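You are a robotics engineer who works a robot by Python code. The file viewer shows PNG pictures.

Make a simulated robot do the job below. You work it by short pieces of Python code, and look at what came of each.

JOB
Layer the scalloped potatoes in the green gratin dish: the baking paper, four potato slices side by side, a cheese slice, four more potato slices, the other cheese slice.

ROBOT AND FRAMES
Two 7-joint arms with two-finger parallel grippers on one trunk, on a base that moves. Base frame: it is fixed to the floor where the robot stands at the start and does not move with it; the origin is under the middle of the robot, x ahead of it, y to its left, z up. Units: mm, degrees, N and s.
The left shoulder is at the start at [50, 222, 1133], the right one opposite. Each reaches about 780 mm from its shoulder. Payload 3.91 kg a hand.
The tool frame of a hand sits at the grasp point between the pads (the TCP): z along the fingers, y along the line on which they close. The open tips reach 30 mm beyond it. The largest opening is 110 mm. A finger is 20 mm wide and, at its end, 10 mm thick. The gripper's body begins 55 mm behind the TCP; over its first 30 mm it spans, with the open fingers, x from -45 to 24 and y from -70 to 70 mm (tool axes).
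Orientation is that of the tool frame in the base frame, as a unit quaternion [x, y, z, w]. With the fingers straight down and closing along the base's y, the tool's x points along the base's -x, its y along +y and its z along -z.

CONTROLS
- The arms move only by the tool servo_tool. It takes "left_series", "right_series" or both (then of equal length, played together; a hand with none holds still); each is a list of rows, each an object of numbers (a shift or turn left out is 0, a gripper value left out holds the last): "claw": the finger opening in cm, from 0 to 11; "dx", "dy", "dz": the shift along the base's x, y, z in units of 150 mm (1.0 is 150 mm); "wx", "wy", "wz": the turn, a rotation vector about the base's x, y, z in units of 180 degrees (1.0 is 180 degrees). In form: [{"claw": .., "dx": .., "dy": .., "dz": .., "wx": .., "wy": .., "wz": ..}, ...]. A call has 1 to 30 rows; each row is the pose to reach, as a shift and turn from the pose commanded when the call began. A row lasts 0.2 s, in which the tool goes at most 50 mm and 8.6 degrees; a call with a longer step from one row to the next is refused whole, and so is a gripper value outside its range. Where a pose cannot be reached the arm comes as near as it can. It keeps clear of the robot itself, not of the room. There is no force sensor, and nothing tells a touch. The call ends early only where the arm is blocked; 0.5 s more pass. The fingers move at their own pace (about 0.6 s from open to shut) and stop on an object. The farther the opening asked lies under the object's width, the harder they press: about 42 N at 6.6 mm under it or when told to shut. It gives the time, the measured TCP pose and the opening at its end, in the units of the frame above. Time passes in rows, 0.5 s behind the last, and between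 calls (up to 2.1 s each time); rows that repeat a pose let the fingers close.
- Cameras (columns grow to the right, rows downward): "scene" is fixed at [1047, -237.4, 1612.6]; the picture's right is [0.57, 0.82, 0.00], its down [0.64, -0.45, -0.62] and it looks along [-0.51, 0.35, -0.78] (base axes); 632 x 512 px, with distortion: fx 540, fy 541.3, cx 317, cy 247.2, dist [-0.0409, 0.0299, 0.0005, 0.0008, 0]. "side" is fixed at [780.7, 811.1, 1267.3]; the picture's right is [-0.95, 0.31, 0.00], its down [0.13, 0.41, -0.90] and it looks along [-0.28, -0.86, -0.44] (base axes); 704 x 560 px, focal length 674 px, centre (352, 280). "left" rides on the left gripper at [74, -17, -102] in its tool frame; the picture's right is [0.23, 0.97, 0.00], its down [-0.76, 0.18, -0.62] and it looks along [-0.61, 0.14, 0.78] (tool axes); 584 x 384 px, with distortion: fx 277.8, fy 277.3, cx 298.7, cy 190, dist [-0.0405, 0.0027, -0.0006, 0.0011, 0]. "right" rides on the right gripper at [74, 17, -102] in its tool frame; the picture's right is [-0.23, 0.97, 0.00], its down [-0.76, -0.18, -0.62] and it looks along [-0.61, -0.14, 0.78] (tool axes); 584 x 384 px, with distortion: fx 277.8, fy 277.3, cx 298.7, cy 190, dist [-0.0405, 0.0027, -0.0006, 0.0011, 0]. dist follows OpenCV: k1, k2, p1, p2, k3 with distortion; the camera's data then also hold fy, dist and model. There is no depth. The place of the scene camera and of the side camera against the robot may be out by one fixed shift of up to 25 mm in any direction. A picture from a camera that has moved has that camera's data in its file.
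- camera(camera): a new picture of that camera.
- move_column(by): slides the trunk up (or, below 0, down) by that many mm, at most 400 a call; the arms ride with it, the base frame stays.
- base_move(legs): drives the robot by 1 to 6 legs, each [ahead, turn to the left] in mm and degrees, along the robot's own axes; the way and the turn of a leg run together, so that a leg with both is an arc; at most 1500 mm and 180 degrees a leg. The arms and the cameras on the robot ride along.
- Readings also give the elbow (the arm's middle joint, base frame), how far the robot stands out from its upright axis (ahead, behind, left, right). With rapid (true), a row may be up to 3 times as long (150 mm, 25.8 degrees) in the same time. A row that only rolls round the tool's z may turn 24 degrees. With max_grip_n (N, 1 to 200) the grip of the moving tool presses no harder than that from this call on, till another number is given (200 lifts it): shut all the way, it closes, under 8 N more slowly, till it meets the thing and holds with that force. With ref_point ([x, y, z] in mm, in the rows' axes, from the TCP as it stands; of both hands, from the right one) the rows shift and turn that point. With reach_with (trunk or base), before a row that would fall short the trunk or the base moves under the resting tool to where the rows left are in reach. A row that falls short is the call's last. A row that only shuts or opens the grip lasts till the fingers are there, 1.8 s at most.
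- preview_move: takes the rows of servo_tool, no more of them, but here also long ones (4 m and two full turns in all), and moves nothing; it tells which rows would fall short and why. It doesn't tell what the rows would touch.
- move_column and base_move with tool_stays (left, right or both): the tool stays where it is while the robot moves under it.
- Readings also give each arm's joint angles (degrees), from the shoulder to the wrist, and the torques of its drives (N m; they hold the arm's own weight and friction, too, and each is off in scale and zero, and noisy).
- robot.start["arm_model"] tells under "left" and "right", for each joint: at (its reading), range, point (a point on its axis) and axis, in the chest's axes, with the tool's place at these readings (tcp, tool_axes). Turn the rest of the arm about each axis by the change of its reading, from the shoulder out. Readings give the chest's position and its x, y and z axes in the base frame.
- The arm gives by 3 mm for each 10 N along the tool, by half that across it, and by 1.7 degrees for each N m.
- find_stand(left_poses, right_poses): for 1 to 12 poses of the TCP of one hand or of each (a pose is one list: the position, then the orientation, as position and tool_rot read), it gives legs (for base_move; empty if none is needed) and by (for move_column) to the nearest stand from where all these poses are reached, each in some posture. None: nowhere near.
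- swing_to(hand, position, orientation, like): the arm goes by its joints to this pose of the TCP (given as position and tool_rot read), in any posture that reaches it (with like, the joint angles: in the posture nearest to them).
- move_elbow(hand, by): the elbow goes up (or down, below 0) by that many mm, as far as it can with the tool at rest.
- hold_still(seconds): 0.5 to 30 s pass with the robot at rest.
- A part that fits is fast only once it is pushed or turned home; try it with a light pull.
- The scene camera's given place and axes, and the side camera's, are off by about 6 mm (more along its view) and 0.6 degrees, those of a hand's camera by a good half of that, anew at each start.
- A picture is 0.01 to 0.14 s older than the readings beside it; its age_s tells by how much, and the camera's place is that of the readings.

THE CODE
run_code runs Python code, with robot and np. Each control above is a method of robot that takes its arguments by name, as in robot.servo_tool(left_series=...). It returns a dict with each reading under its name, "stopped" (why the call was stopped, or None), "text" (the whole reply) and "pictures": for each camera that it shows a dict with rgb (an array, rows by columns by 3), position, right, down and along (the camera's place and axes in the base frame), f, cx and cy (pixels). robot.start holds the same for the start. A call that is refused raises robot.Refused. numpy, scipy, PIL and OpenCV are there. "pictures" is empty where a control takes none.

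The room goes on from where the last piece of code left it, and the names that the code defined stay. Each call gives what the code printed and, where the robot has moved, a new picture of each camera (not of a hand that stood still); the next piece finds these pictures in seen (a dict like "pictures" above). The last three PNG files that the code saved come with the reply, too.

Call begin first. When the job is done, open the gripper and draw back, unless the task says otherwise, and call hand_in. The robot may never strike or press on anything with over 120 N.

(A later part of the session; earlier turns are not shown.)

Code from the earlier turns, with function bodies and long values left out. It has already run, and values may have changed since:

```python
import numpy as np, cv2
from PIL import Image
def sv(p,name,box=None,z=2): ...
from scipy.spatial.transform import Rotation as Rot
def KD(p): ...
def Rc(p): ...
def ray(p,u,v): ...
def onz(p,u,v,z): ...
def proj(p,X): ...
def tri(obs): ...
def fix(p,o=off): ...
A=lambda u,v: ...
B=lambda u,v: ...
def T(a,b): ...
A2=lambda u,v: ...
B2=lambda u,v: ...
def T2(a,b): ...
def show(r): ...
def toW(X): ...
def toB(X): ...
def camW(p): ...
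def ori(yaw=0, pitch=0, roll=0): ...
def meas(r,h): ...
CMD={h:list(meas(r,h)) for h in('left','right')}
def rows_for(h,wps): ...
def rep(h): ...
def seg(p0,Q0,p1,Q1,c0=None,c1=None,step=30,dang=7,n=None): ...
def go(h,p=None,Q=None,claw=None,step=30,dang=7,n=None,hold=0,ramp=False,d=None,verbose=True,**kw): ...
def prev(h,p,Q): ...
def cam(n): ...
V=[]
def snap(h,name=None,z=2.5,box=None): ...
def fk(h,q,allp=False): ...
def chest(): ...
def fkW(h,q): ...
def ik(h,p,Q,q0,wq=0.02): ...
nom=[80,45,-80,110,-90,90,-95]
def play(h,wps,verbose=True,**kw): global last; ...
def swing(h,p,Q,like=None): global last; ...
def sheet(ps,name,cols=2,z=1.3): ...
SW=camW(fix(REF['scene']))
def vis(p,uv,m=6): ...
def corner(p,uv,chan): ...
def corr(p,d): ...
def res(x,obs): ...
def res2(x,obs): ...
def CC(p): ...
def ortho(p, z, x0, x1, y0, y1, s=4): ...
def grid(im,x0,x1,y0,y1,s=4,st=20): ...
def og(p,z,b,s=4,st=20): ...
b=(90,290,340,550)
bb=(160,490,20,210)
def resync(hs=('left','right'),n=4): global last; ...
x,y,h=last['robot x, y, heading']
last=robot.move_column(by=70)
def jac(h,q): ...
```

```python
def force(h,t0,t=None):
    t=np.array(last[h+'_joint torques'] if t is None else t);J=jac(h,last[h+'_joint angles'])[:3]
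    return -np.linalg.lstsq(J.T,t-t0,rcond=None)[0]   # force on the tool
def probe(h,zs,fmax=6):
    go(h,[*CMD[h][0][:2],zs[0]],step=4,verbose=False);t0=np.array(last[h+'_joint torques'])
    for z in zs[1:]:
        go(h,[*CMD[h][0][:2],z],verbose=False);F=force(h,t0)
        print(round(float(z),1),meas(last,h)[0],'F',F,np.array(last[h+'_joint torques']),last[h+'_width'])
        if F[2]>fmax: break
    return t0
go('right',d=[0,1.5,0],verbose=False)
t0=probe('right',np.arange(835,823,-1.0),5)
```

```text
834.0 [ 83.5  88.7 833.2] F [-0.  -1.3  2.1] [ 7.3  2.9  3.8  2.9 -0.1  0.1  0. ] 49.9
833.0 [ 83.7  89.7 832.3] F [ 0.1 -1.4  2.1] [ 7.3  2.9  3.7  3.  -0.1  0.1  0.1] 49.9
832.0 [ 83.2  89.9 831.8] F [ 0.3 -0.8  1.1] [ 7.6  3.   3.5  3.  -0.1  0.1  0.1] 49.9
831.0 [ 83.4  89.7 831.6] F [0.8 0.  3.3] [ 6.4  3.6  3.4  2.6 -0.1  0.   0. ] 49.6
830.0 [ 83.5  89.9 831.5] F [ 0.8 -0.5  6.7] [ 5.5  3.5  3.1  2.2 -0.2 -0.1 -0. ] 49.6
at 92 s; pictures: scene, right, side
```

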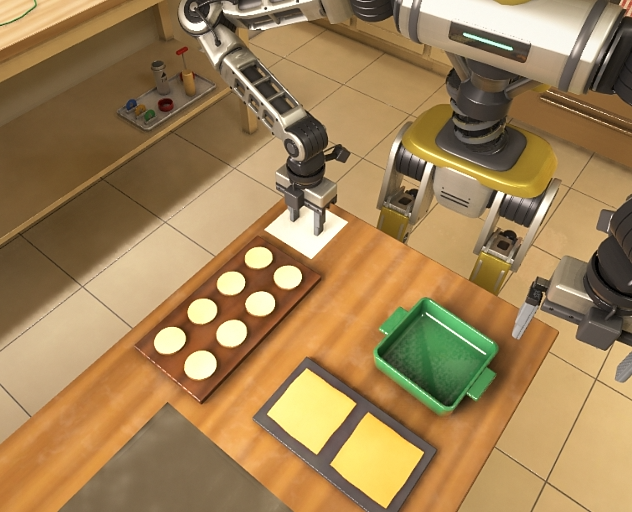

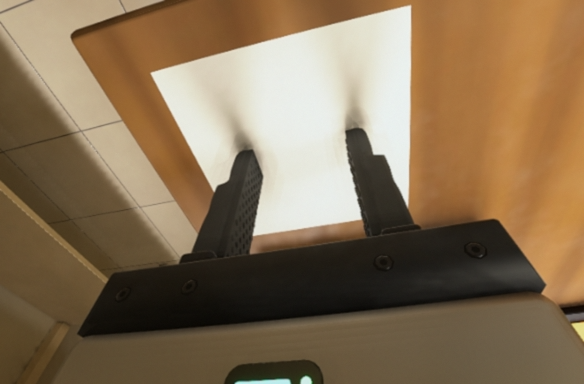

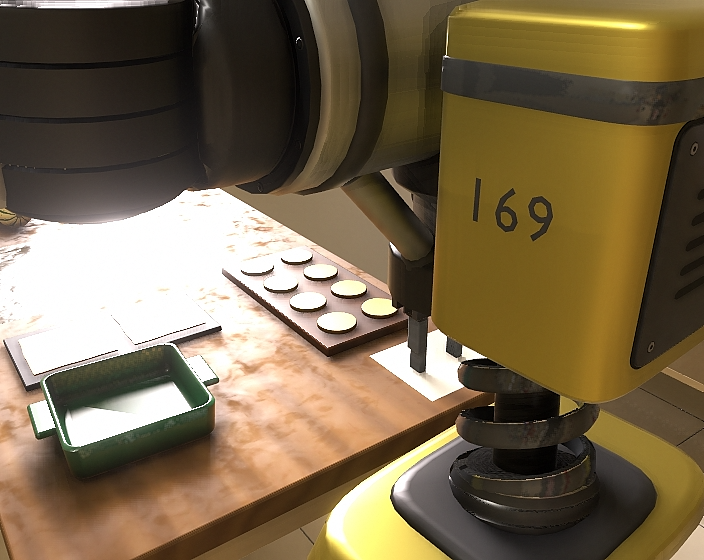

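```python
p=snap('right','a.png',4,(130,0,440,260));c=CC(p)
cs=[corner(p,uv,'b') for uv in[(152,73),(411,7)]];print(cs)
for z in(795,797,799,801): 
    a,b_=[onz(c,*uv,z) for uv in cs];print(z,a,b_,np.linalg.norm(a-b_))
print(p['tcp'],p['position'],p['Q'].inv().apply(p['position']-p['tcp']))
print(proj(c,p['tcp']+p['Q'].apply([[10,-25,30],[10,25,30],[-10,-25,30],[-10,25,30]])))
```

```text
[array([149.8,  72.4]), array([410.5,   4.7])]
795 [ 24.8  29.4 795. ] [ 24.8 151.8 795. ] 122.46990638303613
797 [ 24.5  30.5 797. ] [ 24.5 151.2 797. ] 120.69863891211966
799 [ 24.2  31.7 799. ] [ 24.2 150.6 799. ] 118.92737144120319
801 [ 23.9  32.8 801. ] [ 23.9 150.  801. ] 117.15610397028674
[ 83.5  89.9 831.5] [  9.9 108.7 931.4] [  73.3   18.9 -100. ]
[[249.8 149.7]
 [341.  131.2]
 [261.  178.5]
 [345.8 162.8]]
at 92 s; pictures: a.png
```

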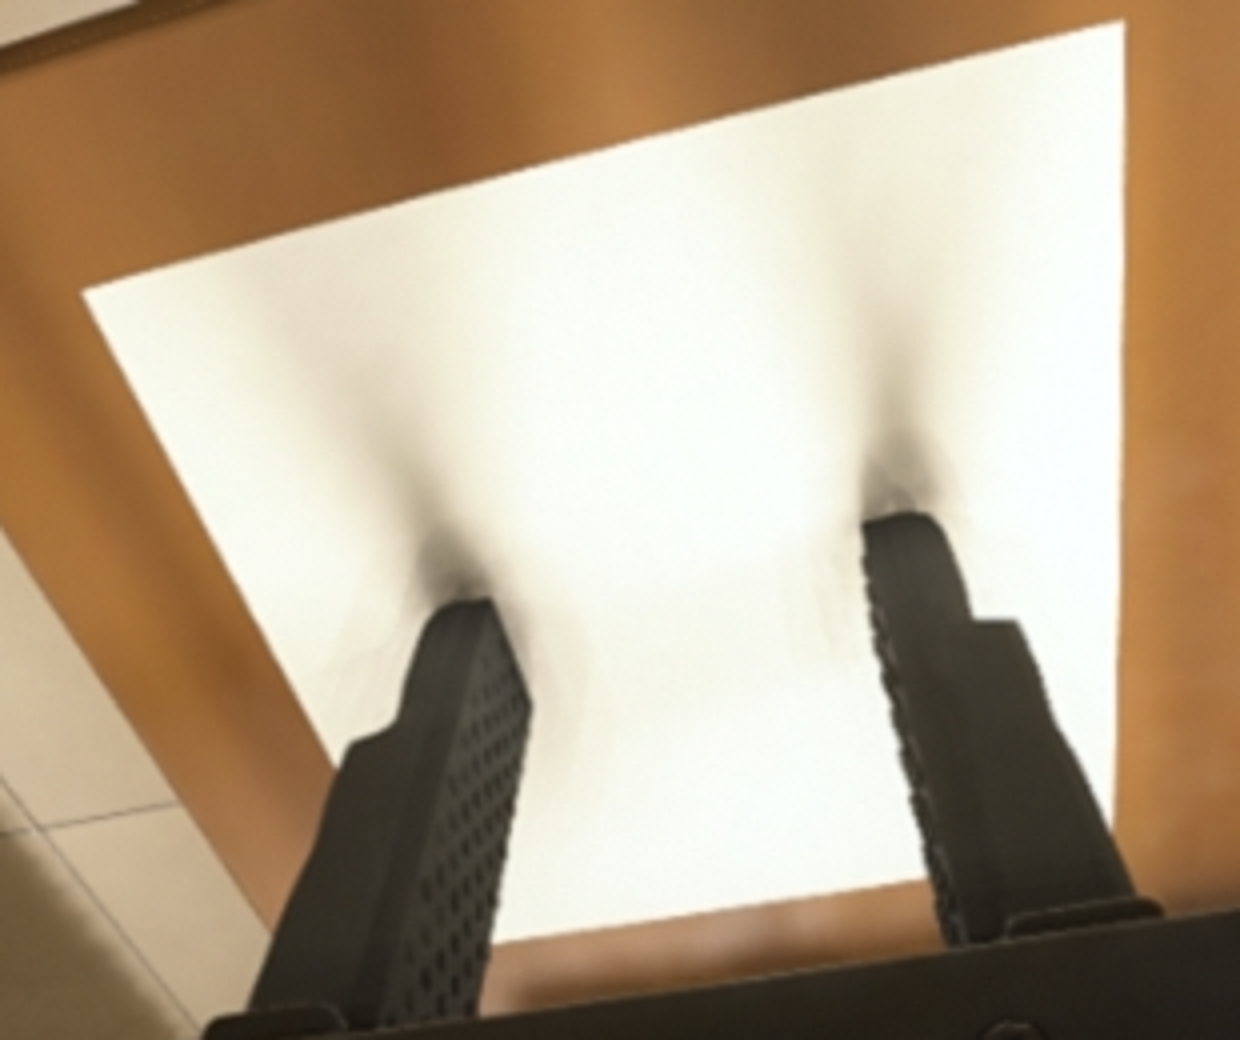

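```python
go('right',claw=30,n=5,ramp=True,hold=2);print(force('right',t0))
p=snap('right','a.png',4,(130,0,440,260))
sv(cam('scene'),'b.png',(240,160,380,280),7)
```

```text
right pos [ 83.5  89.9 831.5] err [-0.5 -1.1  1.5] rot err [ 0.  -0.   0.2] w 29.0 q [  60.   64. -105.  132. -130.   70.  -98.] t 95.4
[ 0.3 -0.   4.6]
at 95 s; pictures: scene, right, side, a.png, b.png
```

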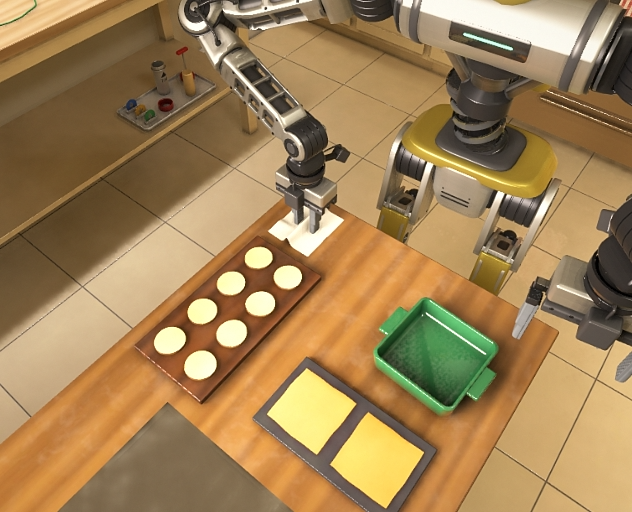

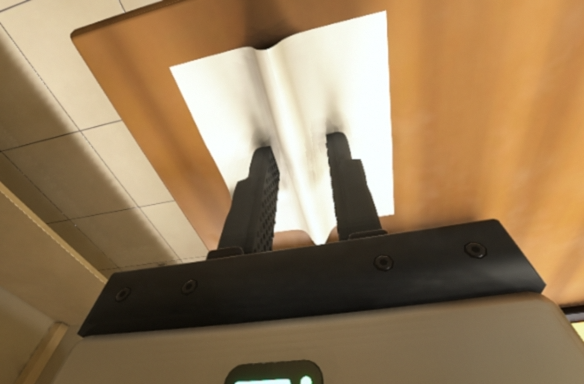

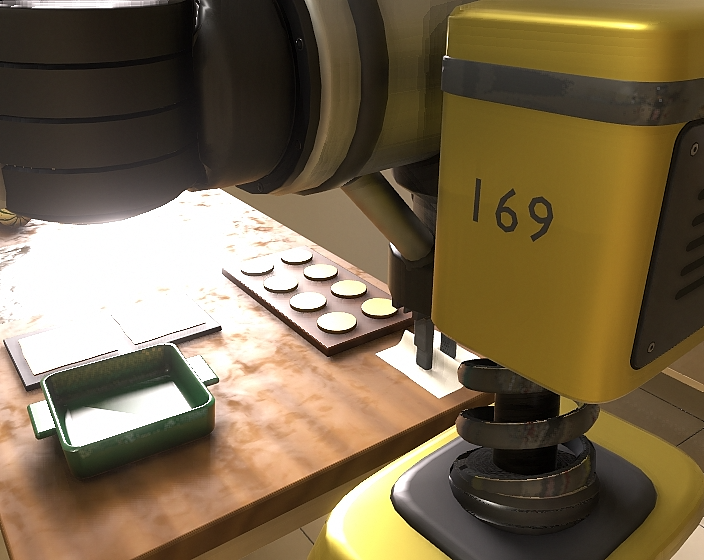

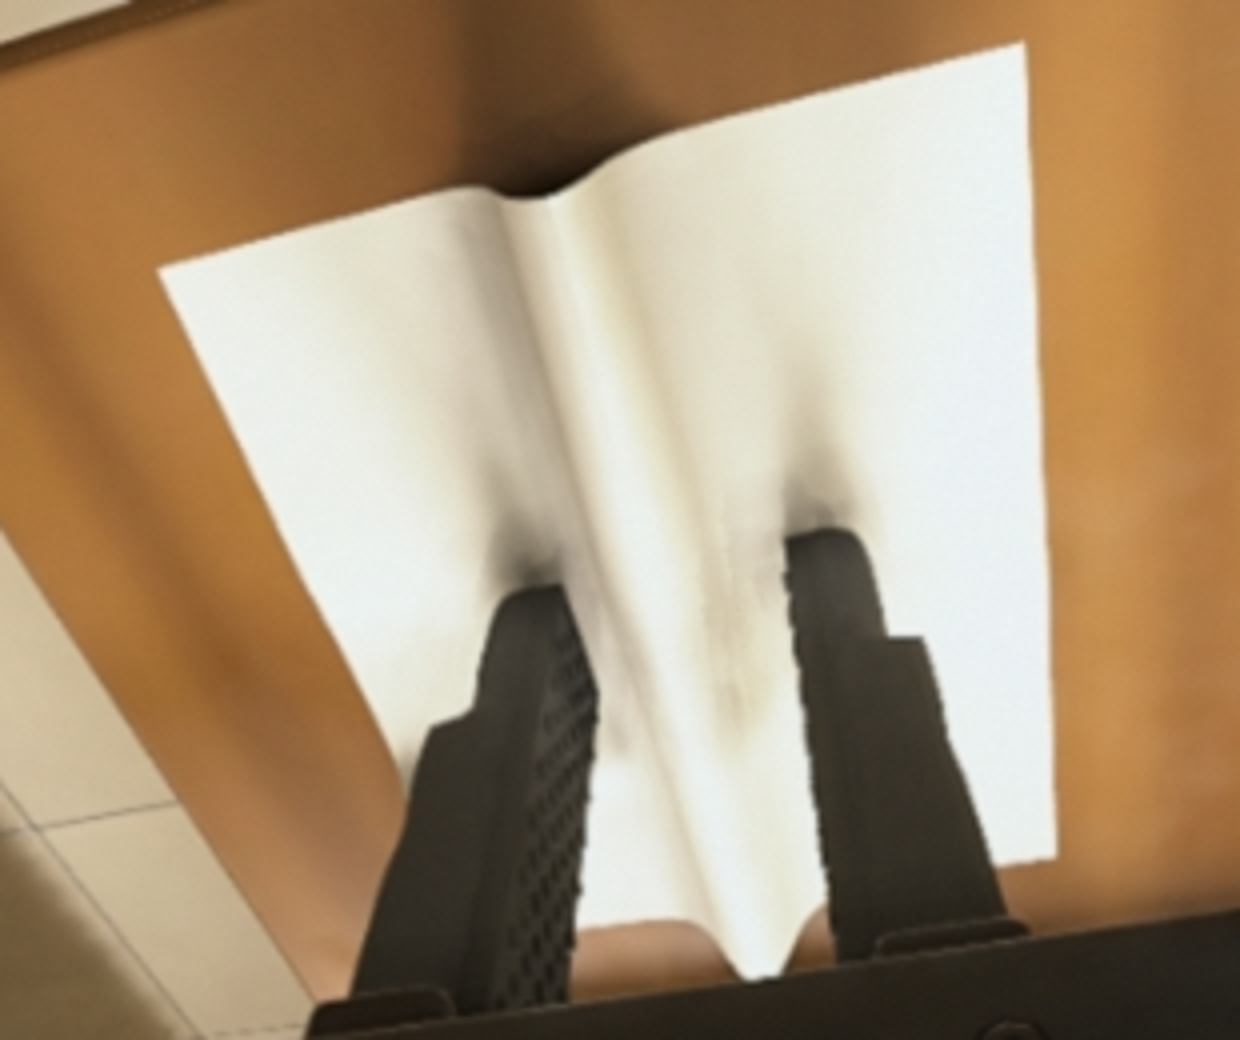

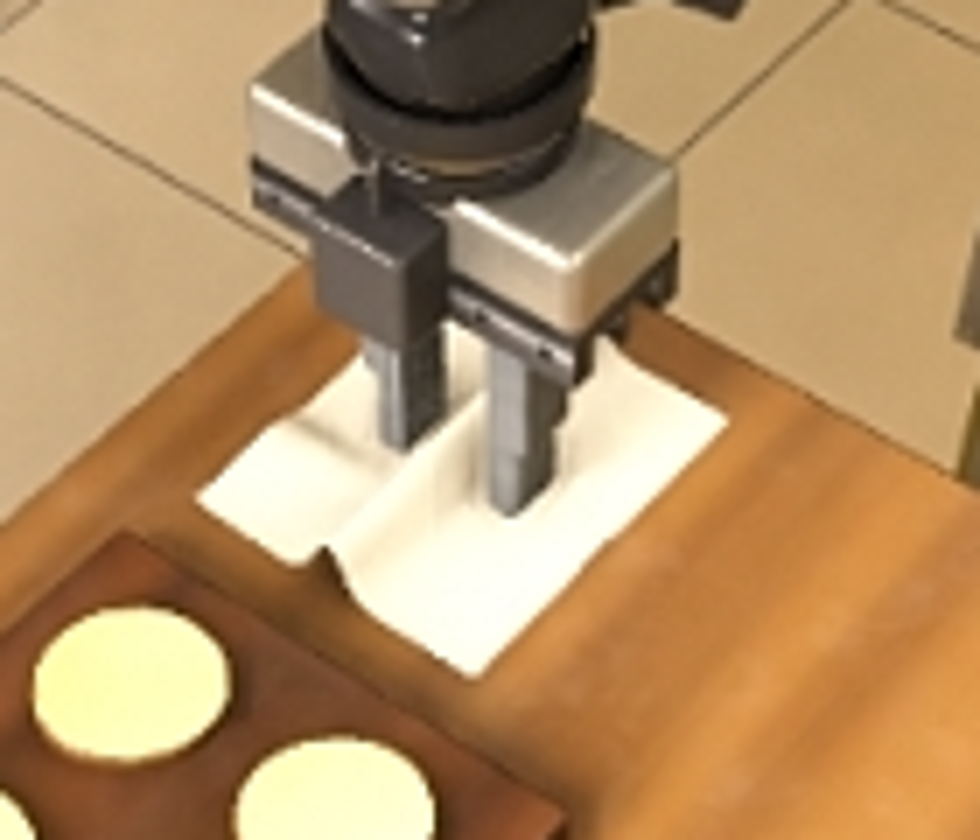

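```python
go('right',claw=6,n=6,ramp=True,hold=1);print(force('right',t0))
p=snap('right','a.png',4,(130,0,440,260))
go('right',claw=0,n=1,hold=3,max_grip_n=15)
go('right',d=[0,0,27],step=4)
p=snap('right','b.png',4,(130,0,440,260))
sv(cam('scene'),'c.png',(240,150,380,280),7)
```

```text
right pos [ 83.7  90.  831.5] err [-0.3 -1.   1.5] rot err [ 0.1 -0.1  0. ] w 5.7 q [  60.   64. -105.  132. -130.   70.  -98.] t 98.4
[0.4 0.8 3.4]
right pos [ 83.5  89.9 831.5] err [-0.5 -1.1  1.5] rot err [ 0.1 -0.2  0. ] w 1.7 q [  60.   64. -105.  132. -130.   70.  -98.] t 99.6
right pos [ 84.   89.6 857.6] err [-0.  -1.4  0.6] rot err [ 0.1 -0.1  0. ] w 1.7 q [  63.   66. -103.  136. -127.   73.  -98.] t 101.3
at 101 s; pictures: scene, right, side, a.png, b.png, c.png
```

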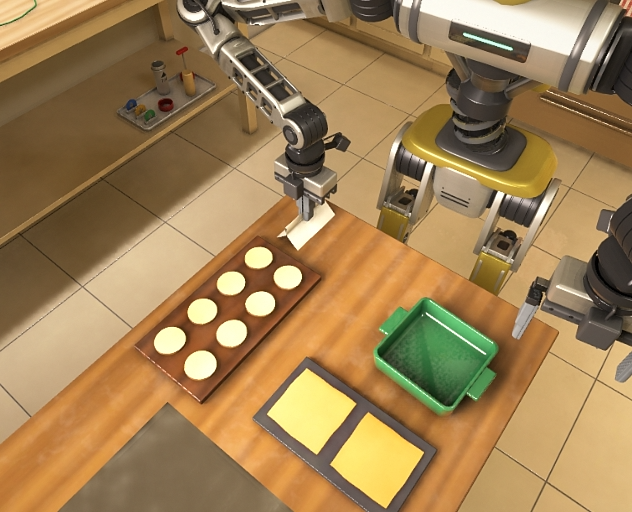

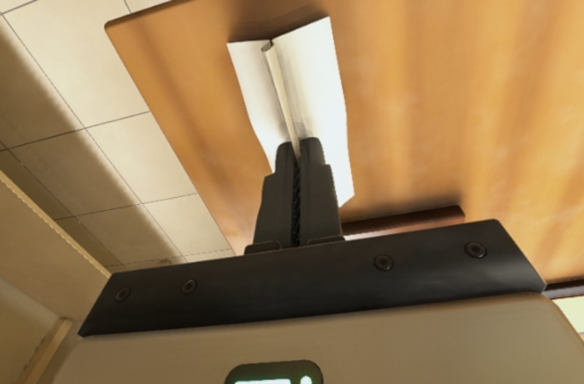

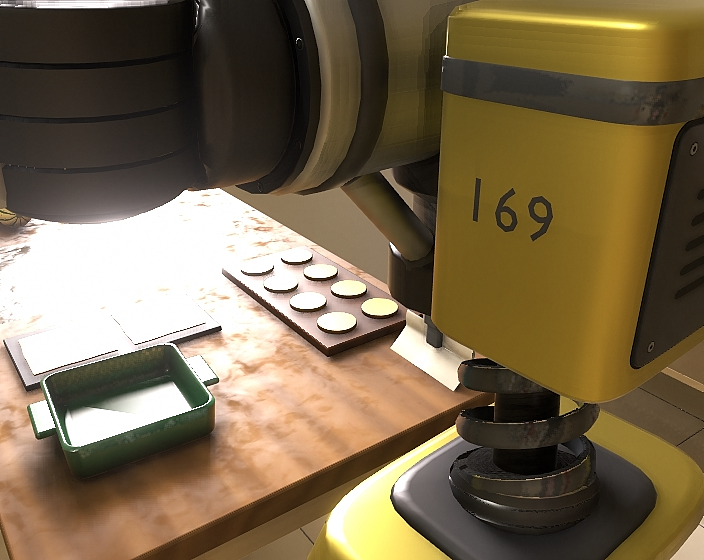

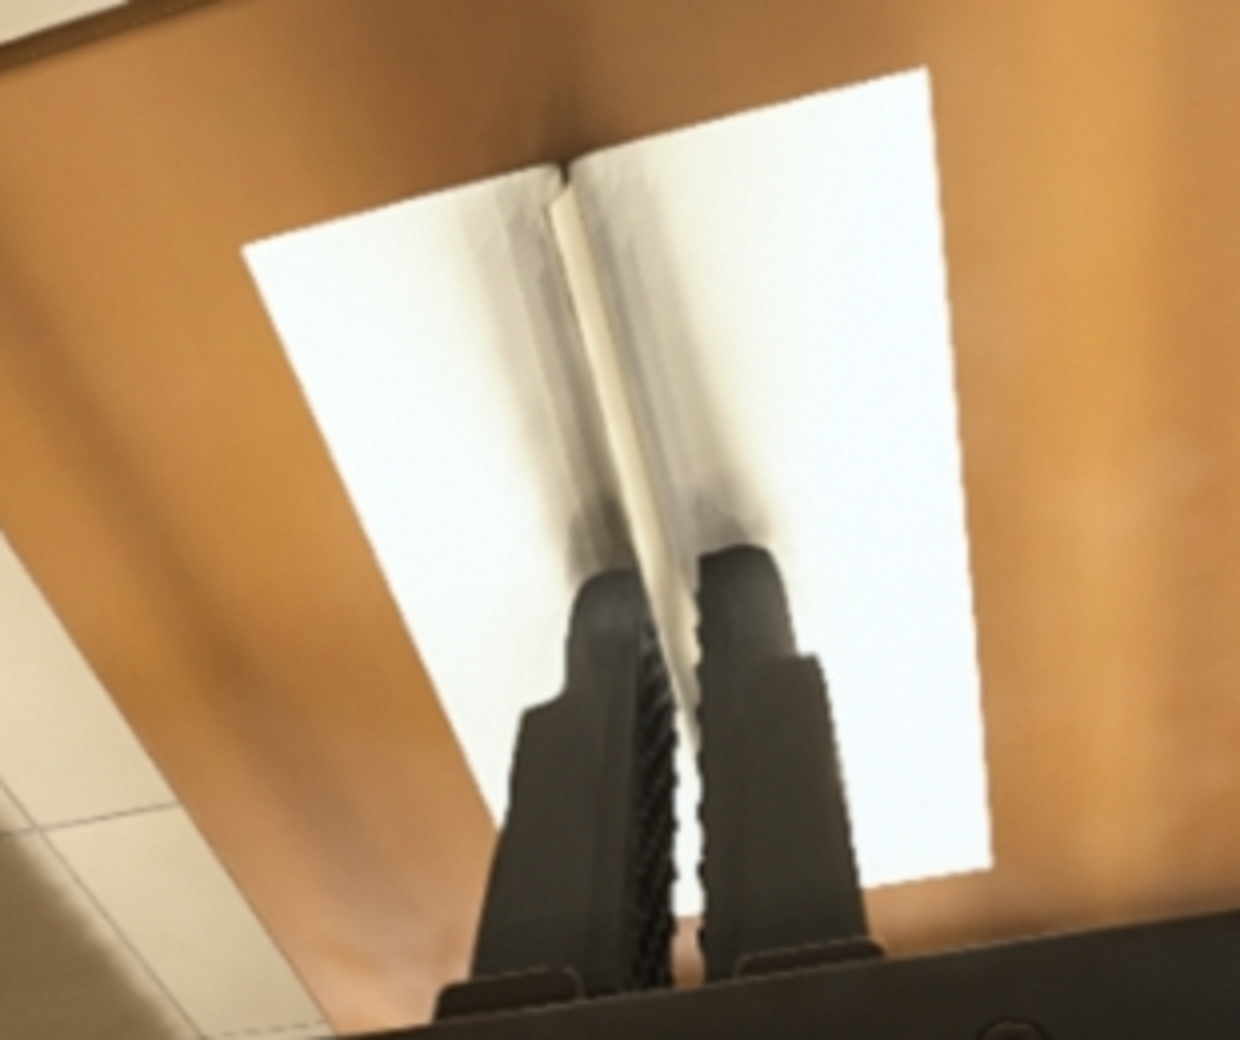

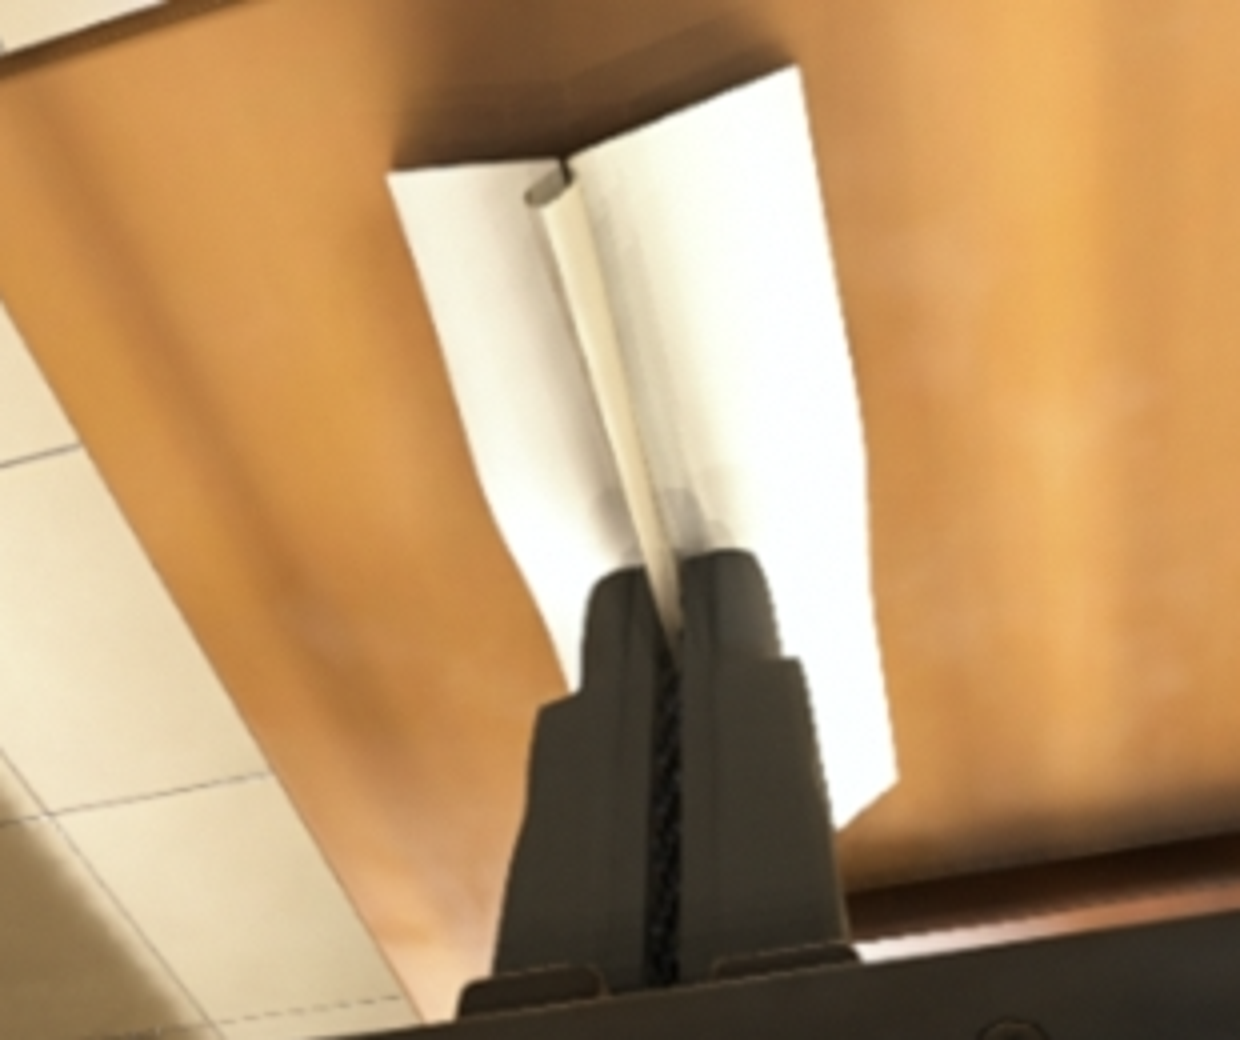

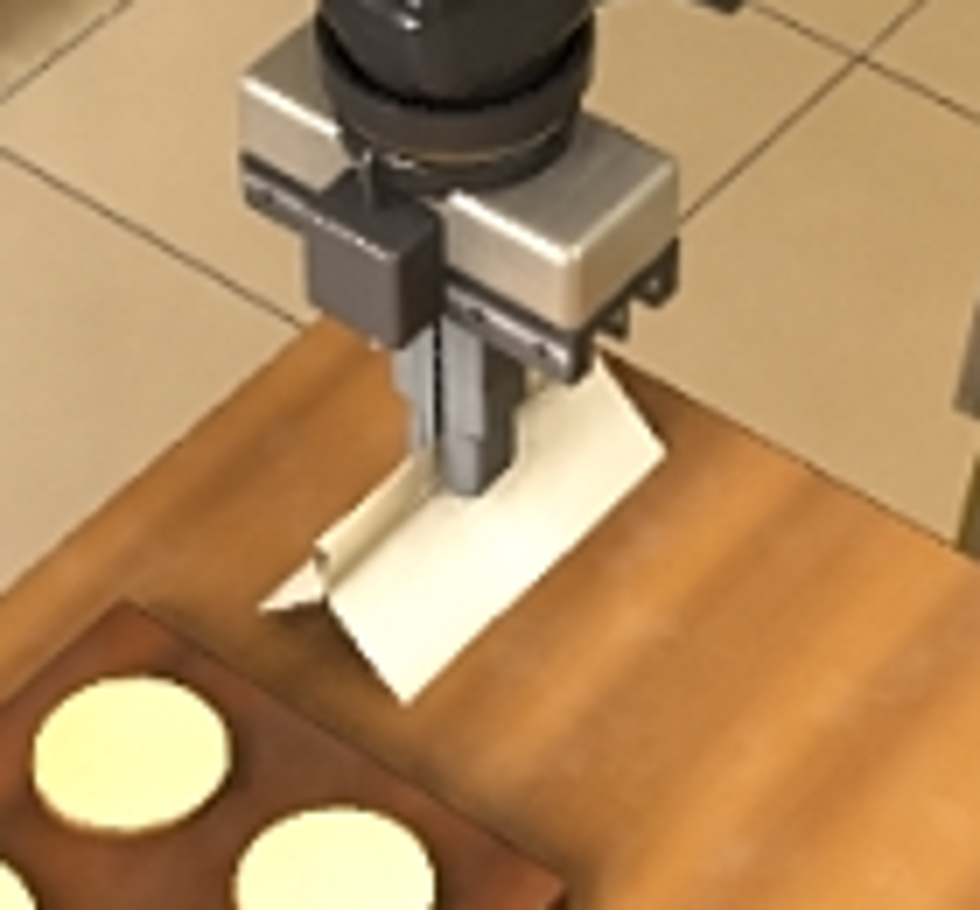

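```python
go('left',[190,720,1070],ori(10))
go('right',[110,100,935],step=10)
p=snap('right','a.png',4,(130,0,440,260))
DC=np.array([187.5,443.]);DY=-3.5
go('right',[*DC,935],ori(DY),step=20,hold=2)
p=snap('right','b.png',4,(130,0,440,260))
sv(cam('scene'),'c.png',(350,250,520,430),6)
```

```text
left pos [ 191.   720.6 1070.3] err [1.  0.6 0.3] rot err [-0.1  0.2 -0.2] w 110.0 q [  93.   76.  -84.  102.  -87.   99. -148.] t 102.8
right pos [108.6  99.2 934. ] err [-1.4 -0.8 -1. ] rot err [ 0.1 -0.1  0. ] w 1.7 q [  73.   67.  -94.  140. -109.   83. -101.] t 105.0
right pos [186.4 442.7 935.8] err [-1.1 -0.3  0.8] rot err [ 0.   0.2 -0.2] w 1.7 q [  76.   -7.  -90.   78. -104.   88.  -87.] t 109.0
at 109 s; pictures: scene, right, left, side, a.png, b.png, c.png
```

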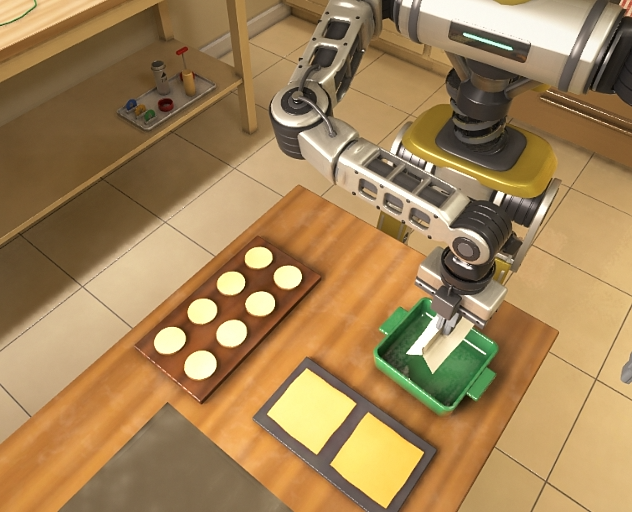

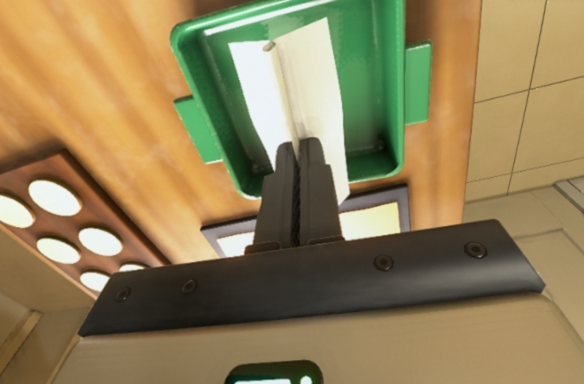

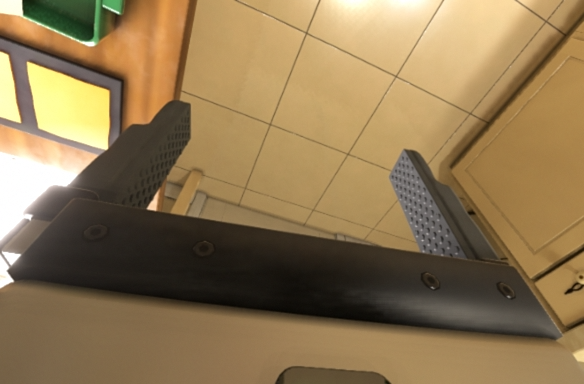

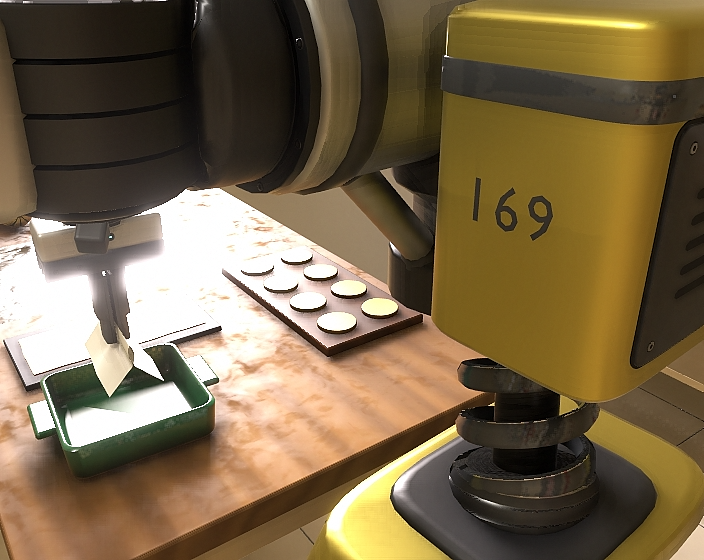

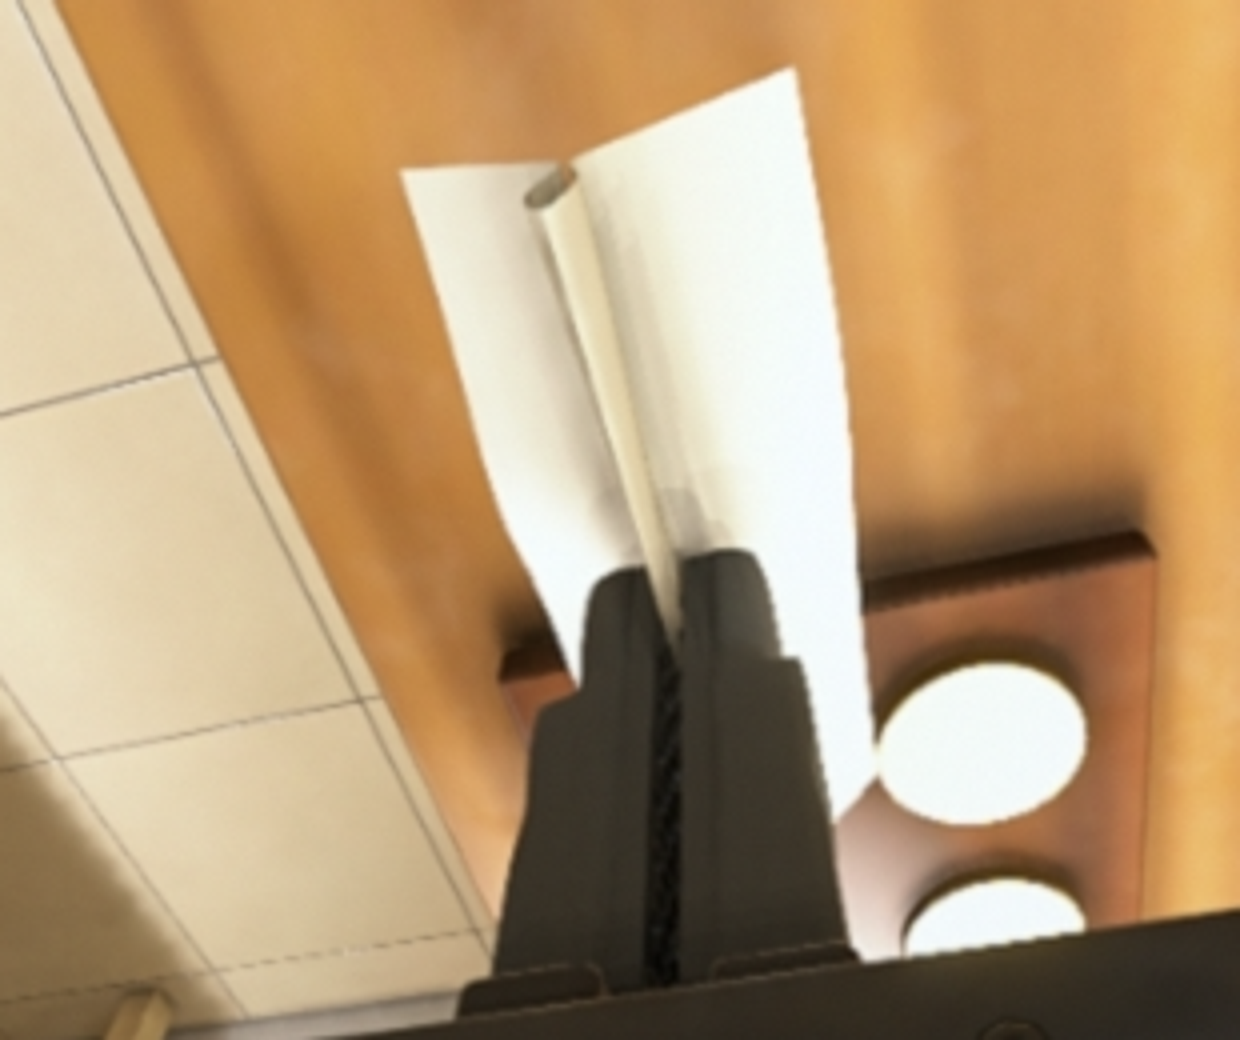

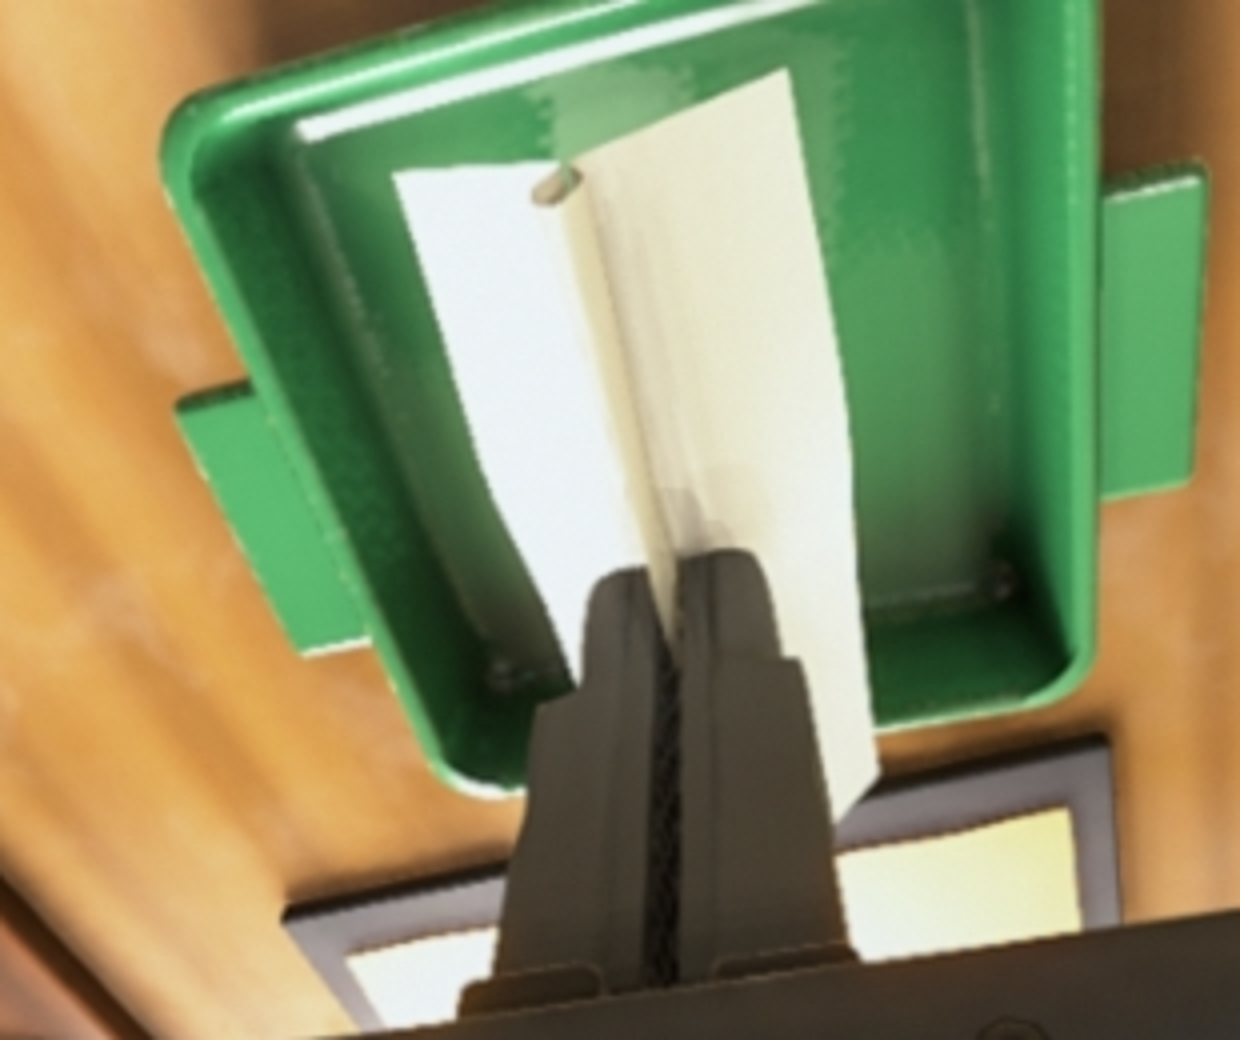

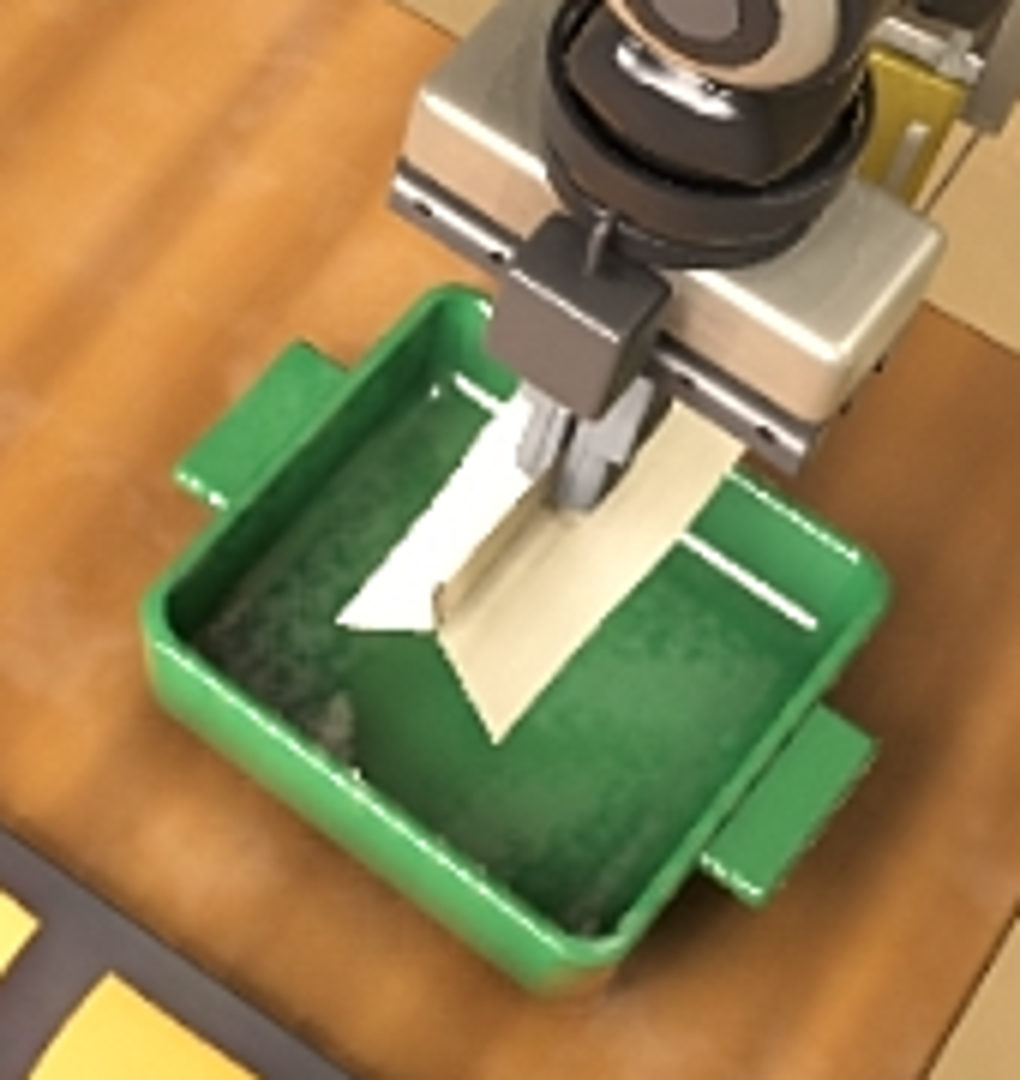

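```python
b=(90,290,340,550)
Image.fromarray(og(p,841,b,4)).save('a.png')
go('right',[188,443.3,868],step=8)
p=snap('right','b.png',4,(130,0,440,260))
sv(cam('scene'),'c.png',(350,250,520,430),6)
```

```text
right pos [187.4 442.1 866.4] err [-0.6 -1.2 -1.6] rot err [ 0.   0.2 -0.2] w 1.7 q [  70.   -8.  -96.   72. -108.   81.  -89.] t 111.1
at 111 s; pictures: scene, right, side, a.png, b.png, c.png
```

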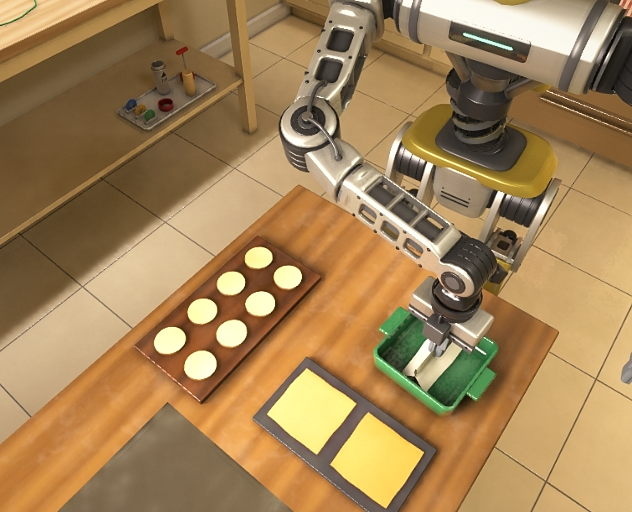

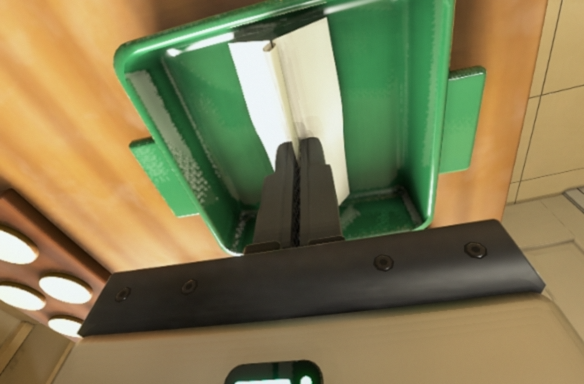

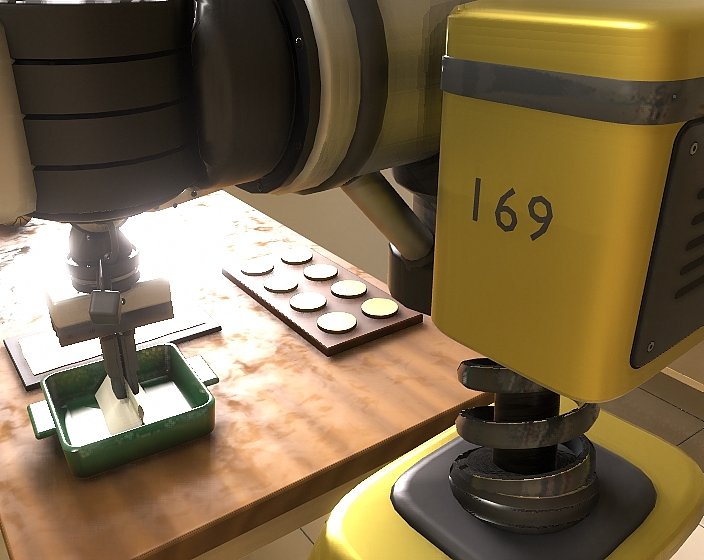

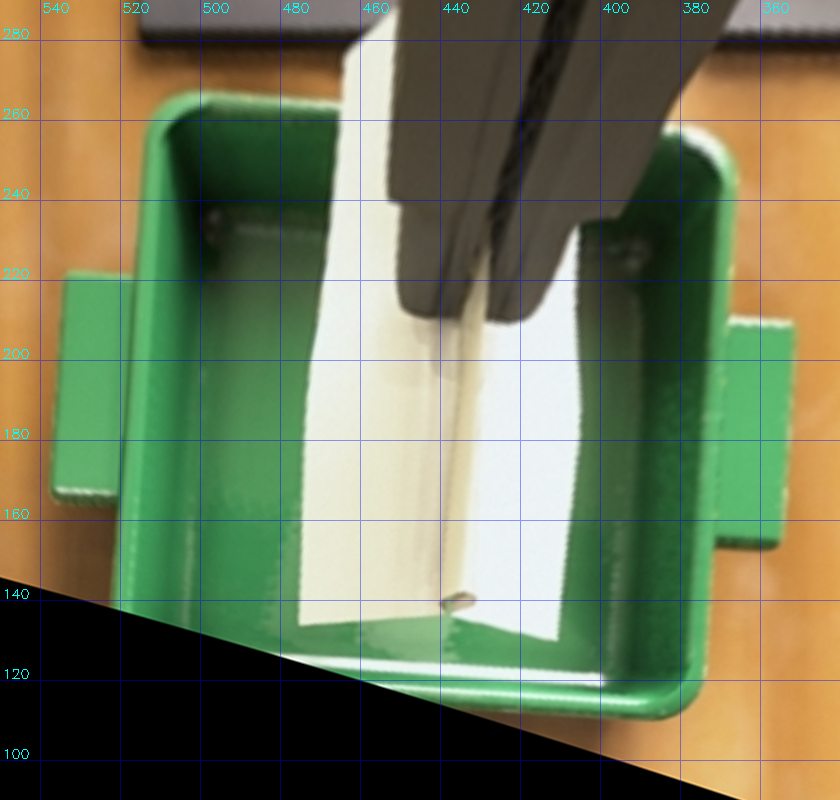

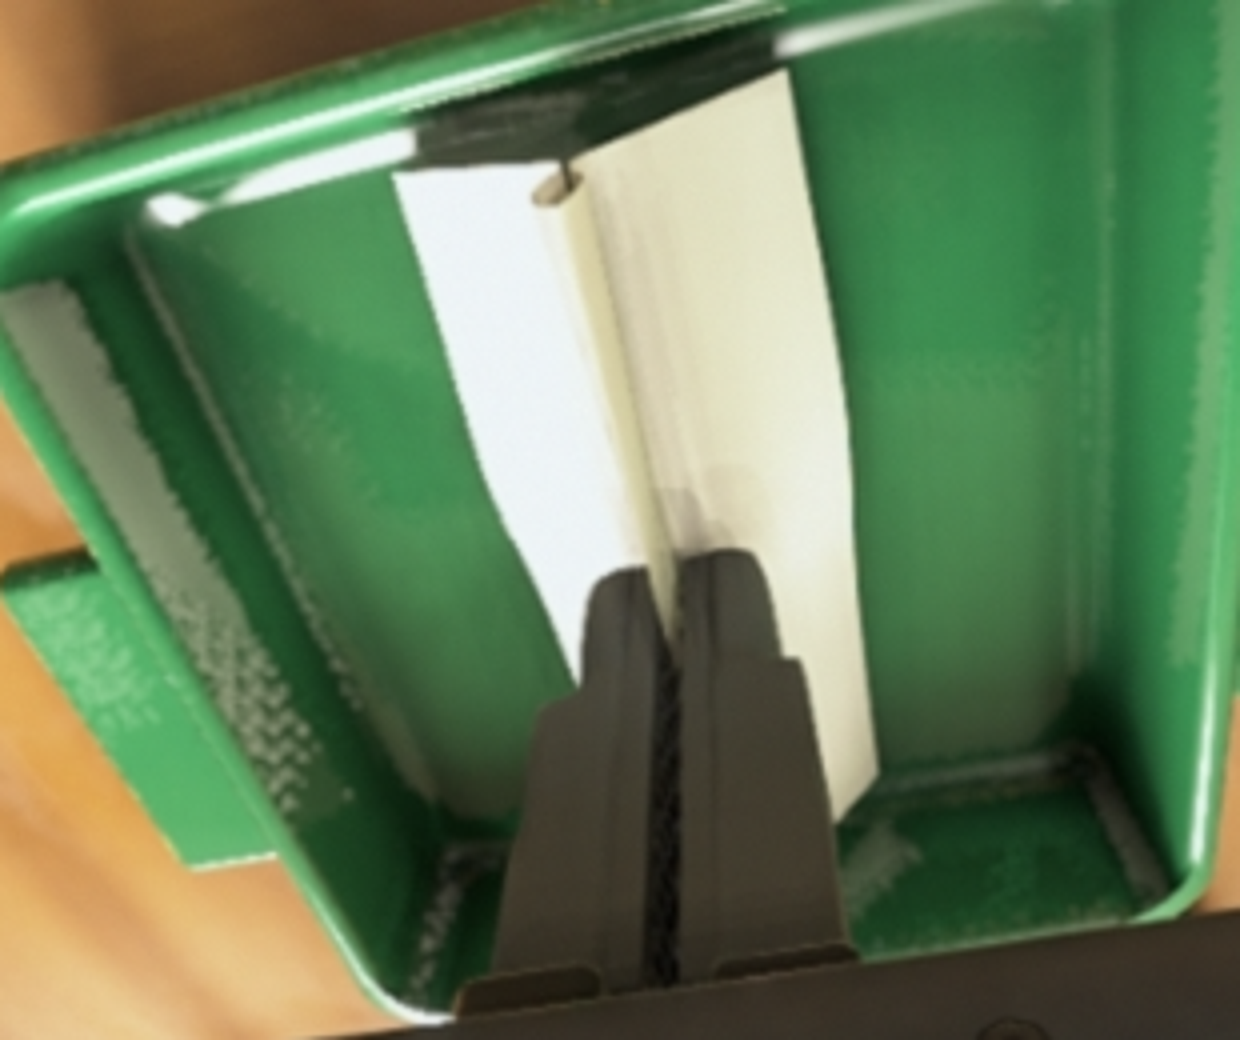

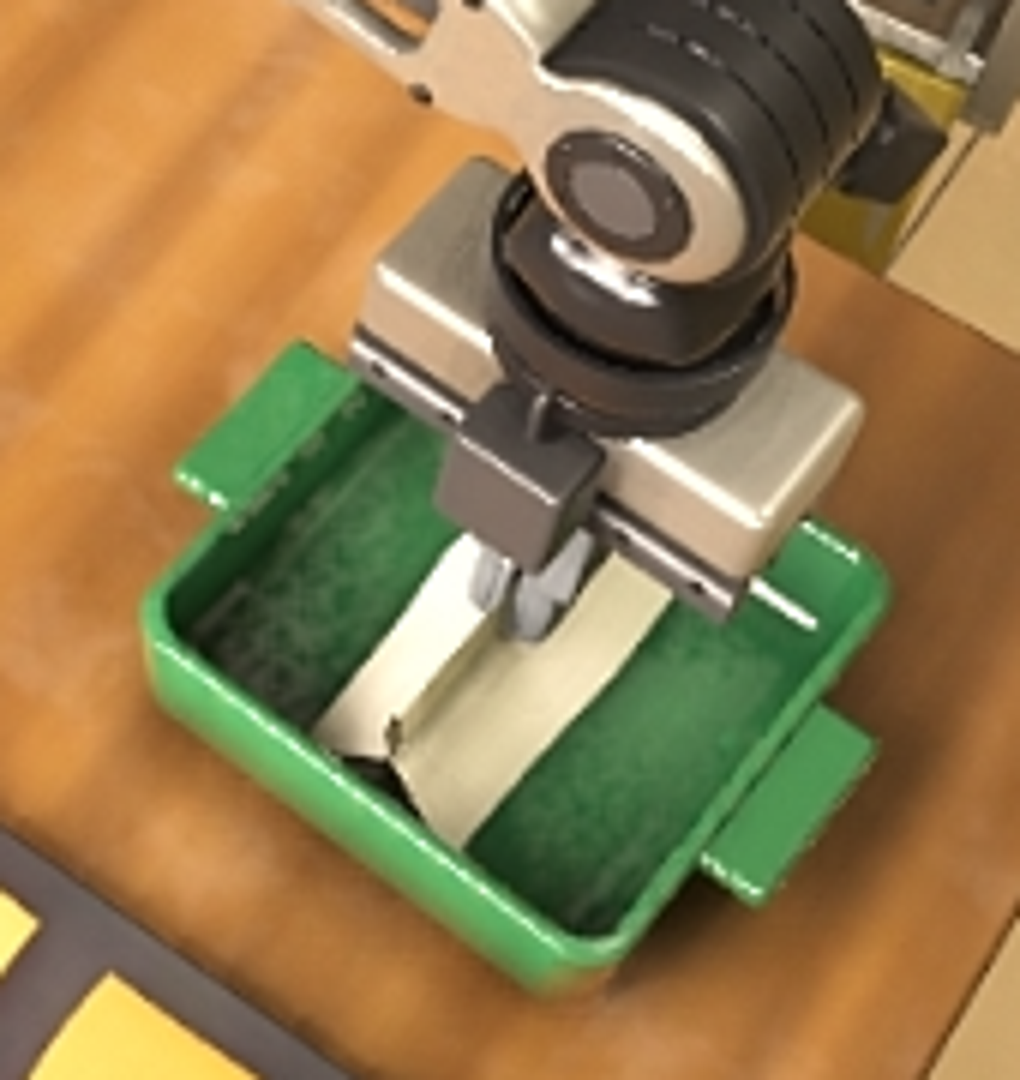

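```python
go('right',[189,445,848],step=3)
p=snap('right','a.png',3,(100,0,480,260))
t0=probe('right',np.arange(843,830,-1.0),4)
p=snap('right','b.png',3,(100,0,480,260))
sv(cam('scene'),'c.png',(350,250,520,430),5)
```

```text
right pos [190.  443.  848.8] err [ 1.  -2.   0.8] rot err [ 0.   0.2 -0.2] w 1.7 q [  68.   -9.  -97.   69. -109.   79.  -91.] t 112.9
842.0 [189.  442.8 842.3] F [ 0.2 -0.2  1.1] [14.9 -4.   5.1  1.8 -0.   0.   0.1] 1.7
841.0 [188.2 443.1 841.3] F [0.3 0.  0.9] [14.9 -4.   5.1  1.8 -0.1  0.1 -0. ] 1.7
840.0 [188.2 443.1 841.2] F [ 0.5  0.8 -0.3] [15.2 -3.9  5.3  1.9  0.   0.1  0.1] 1.7
839.0 [189.5 443.  838.1] F [0.3 0.3 0.8] [14.9 -3.9  5.   1.8 -0.1  0.1  0. ] 1.7
838.0 [189.  444.4 837.6] F [0.7 0.2 0.9] [14.7 -4.   5.2  2.  -0.1  0.1  0. ] 1.7
837.0 [190.1 444.1 836.3] F [1.  1.6 0.8] [14.7 -3.4  4.7  2.1 -0.   0.1  0.1] 1.7
836.0 [190.2 444.1 836.2] F [ 0.5 -0.1  3.9] [13.8 -3.7  4.4  1.7 -0.1  0.   0. ] 1.7
835.0 [190.2 444.3 836.2] F [ 0.8 -0.3  7.1] [12.5 -3.3  3.9  1.6 -0.1 -0.1  0. ] 1.7
at 117 s; pictures: scene, right, side, a.png, b.png, c.png
```

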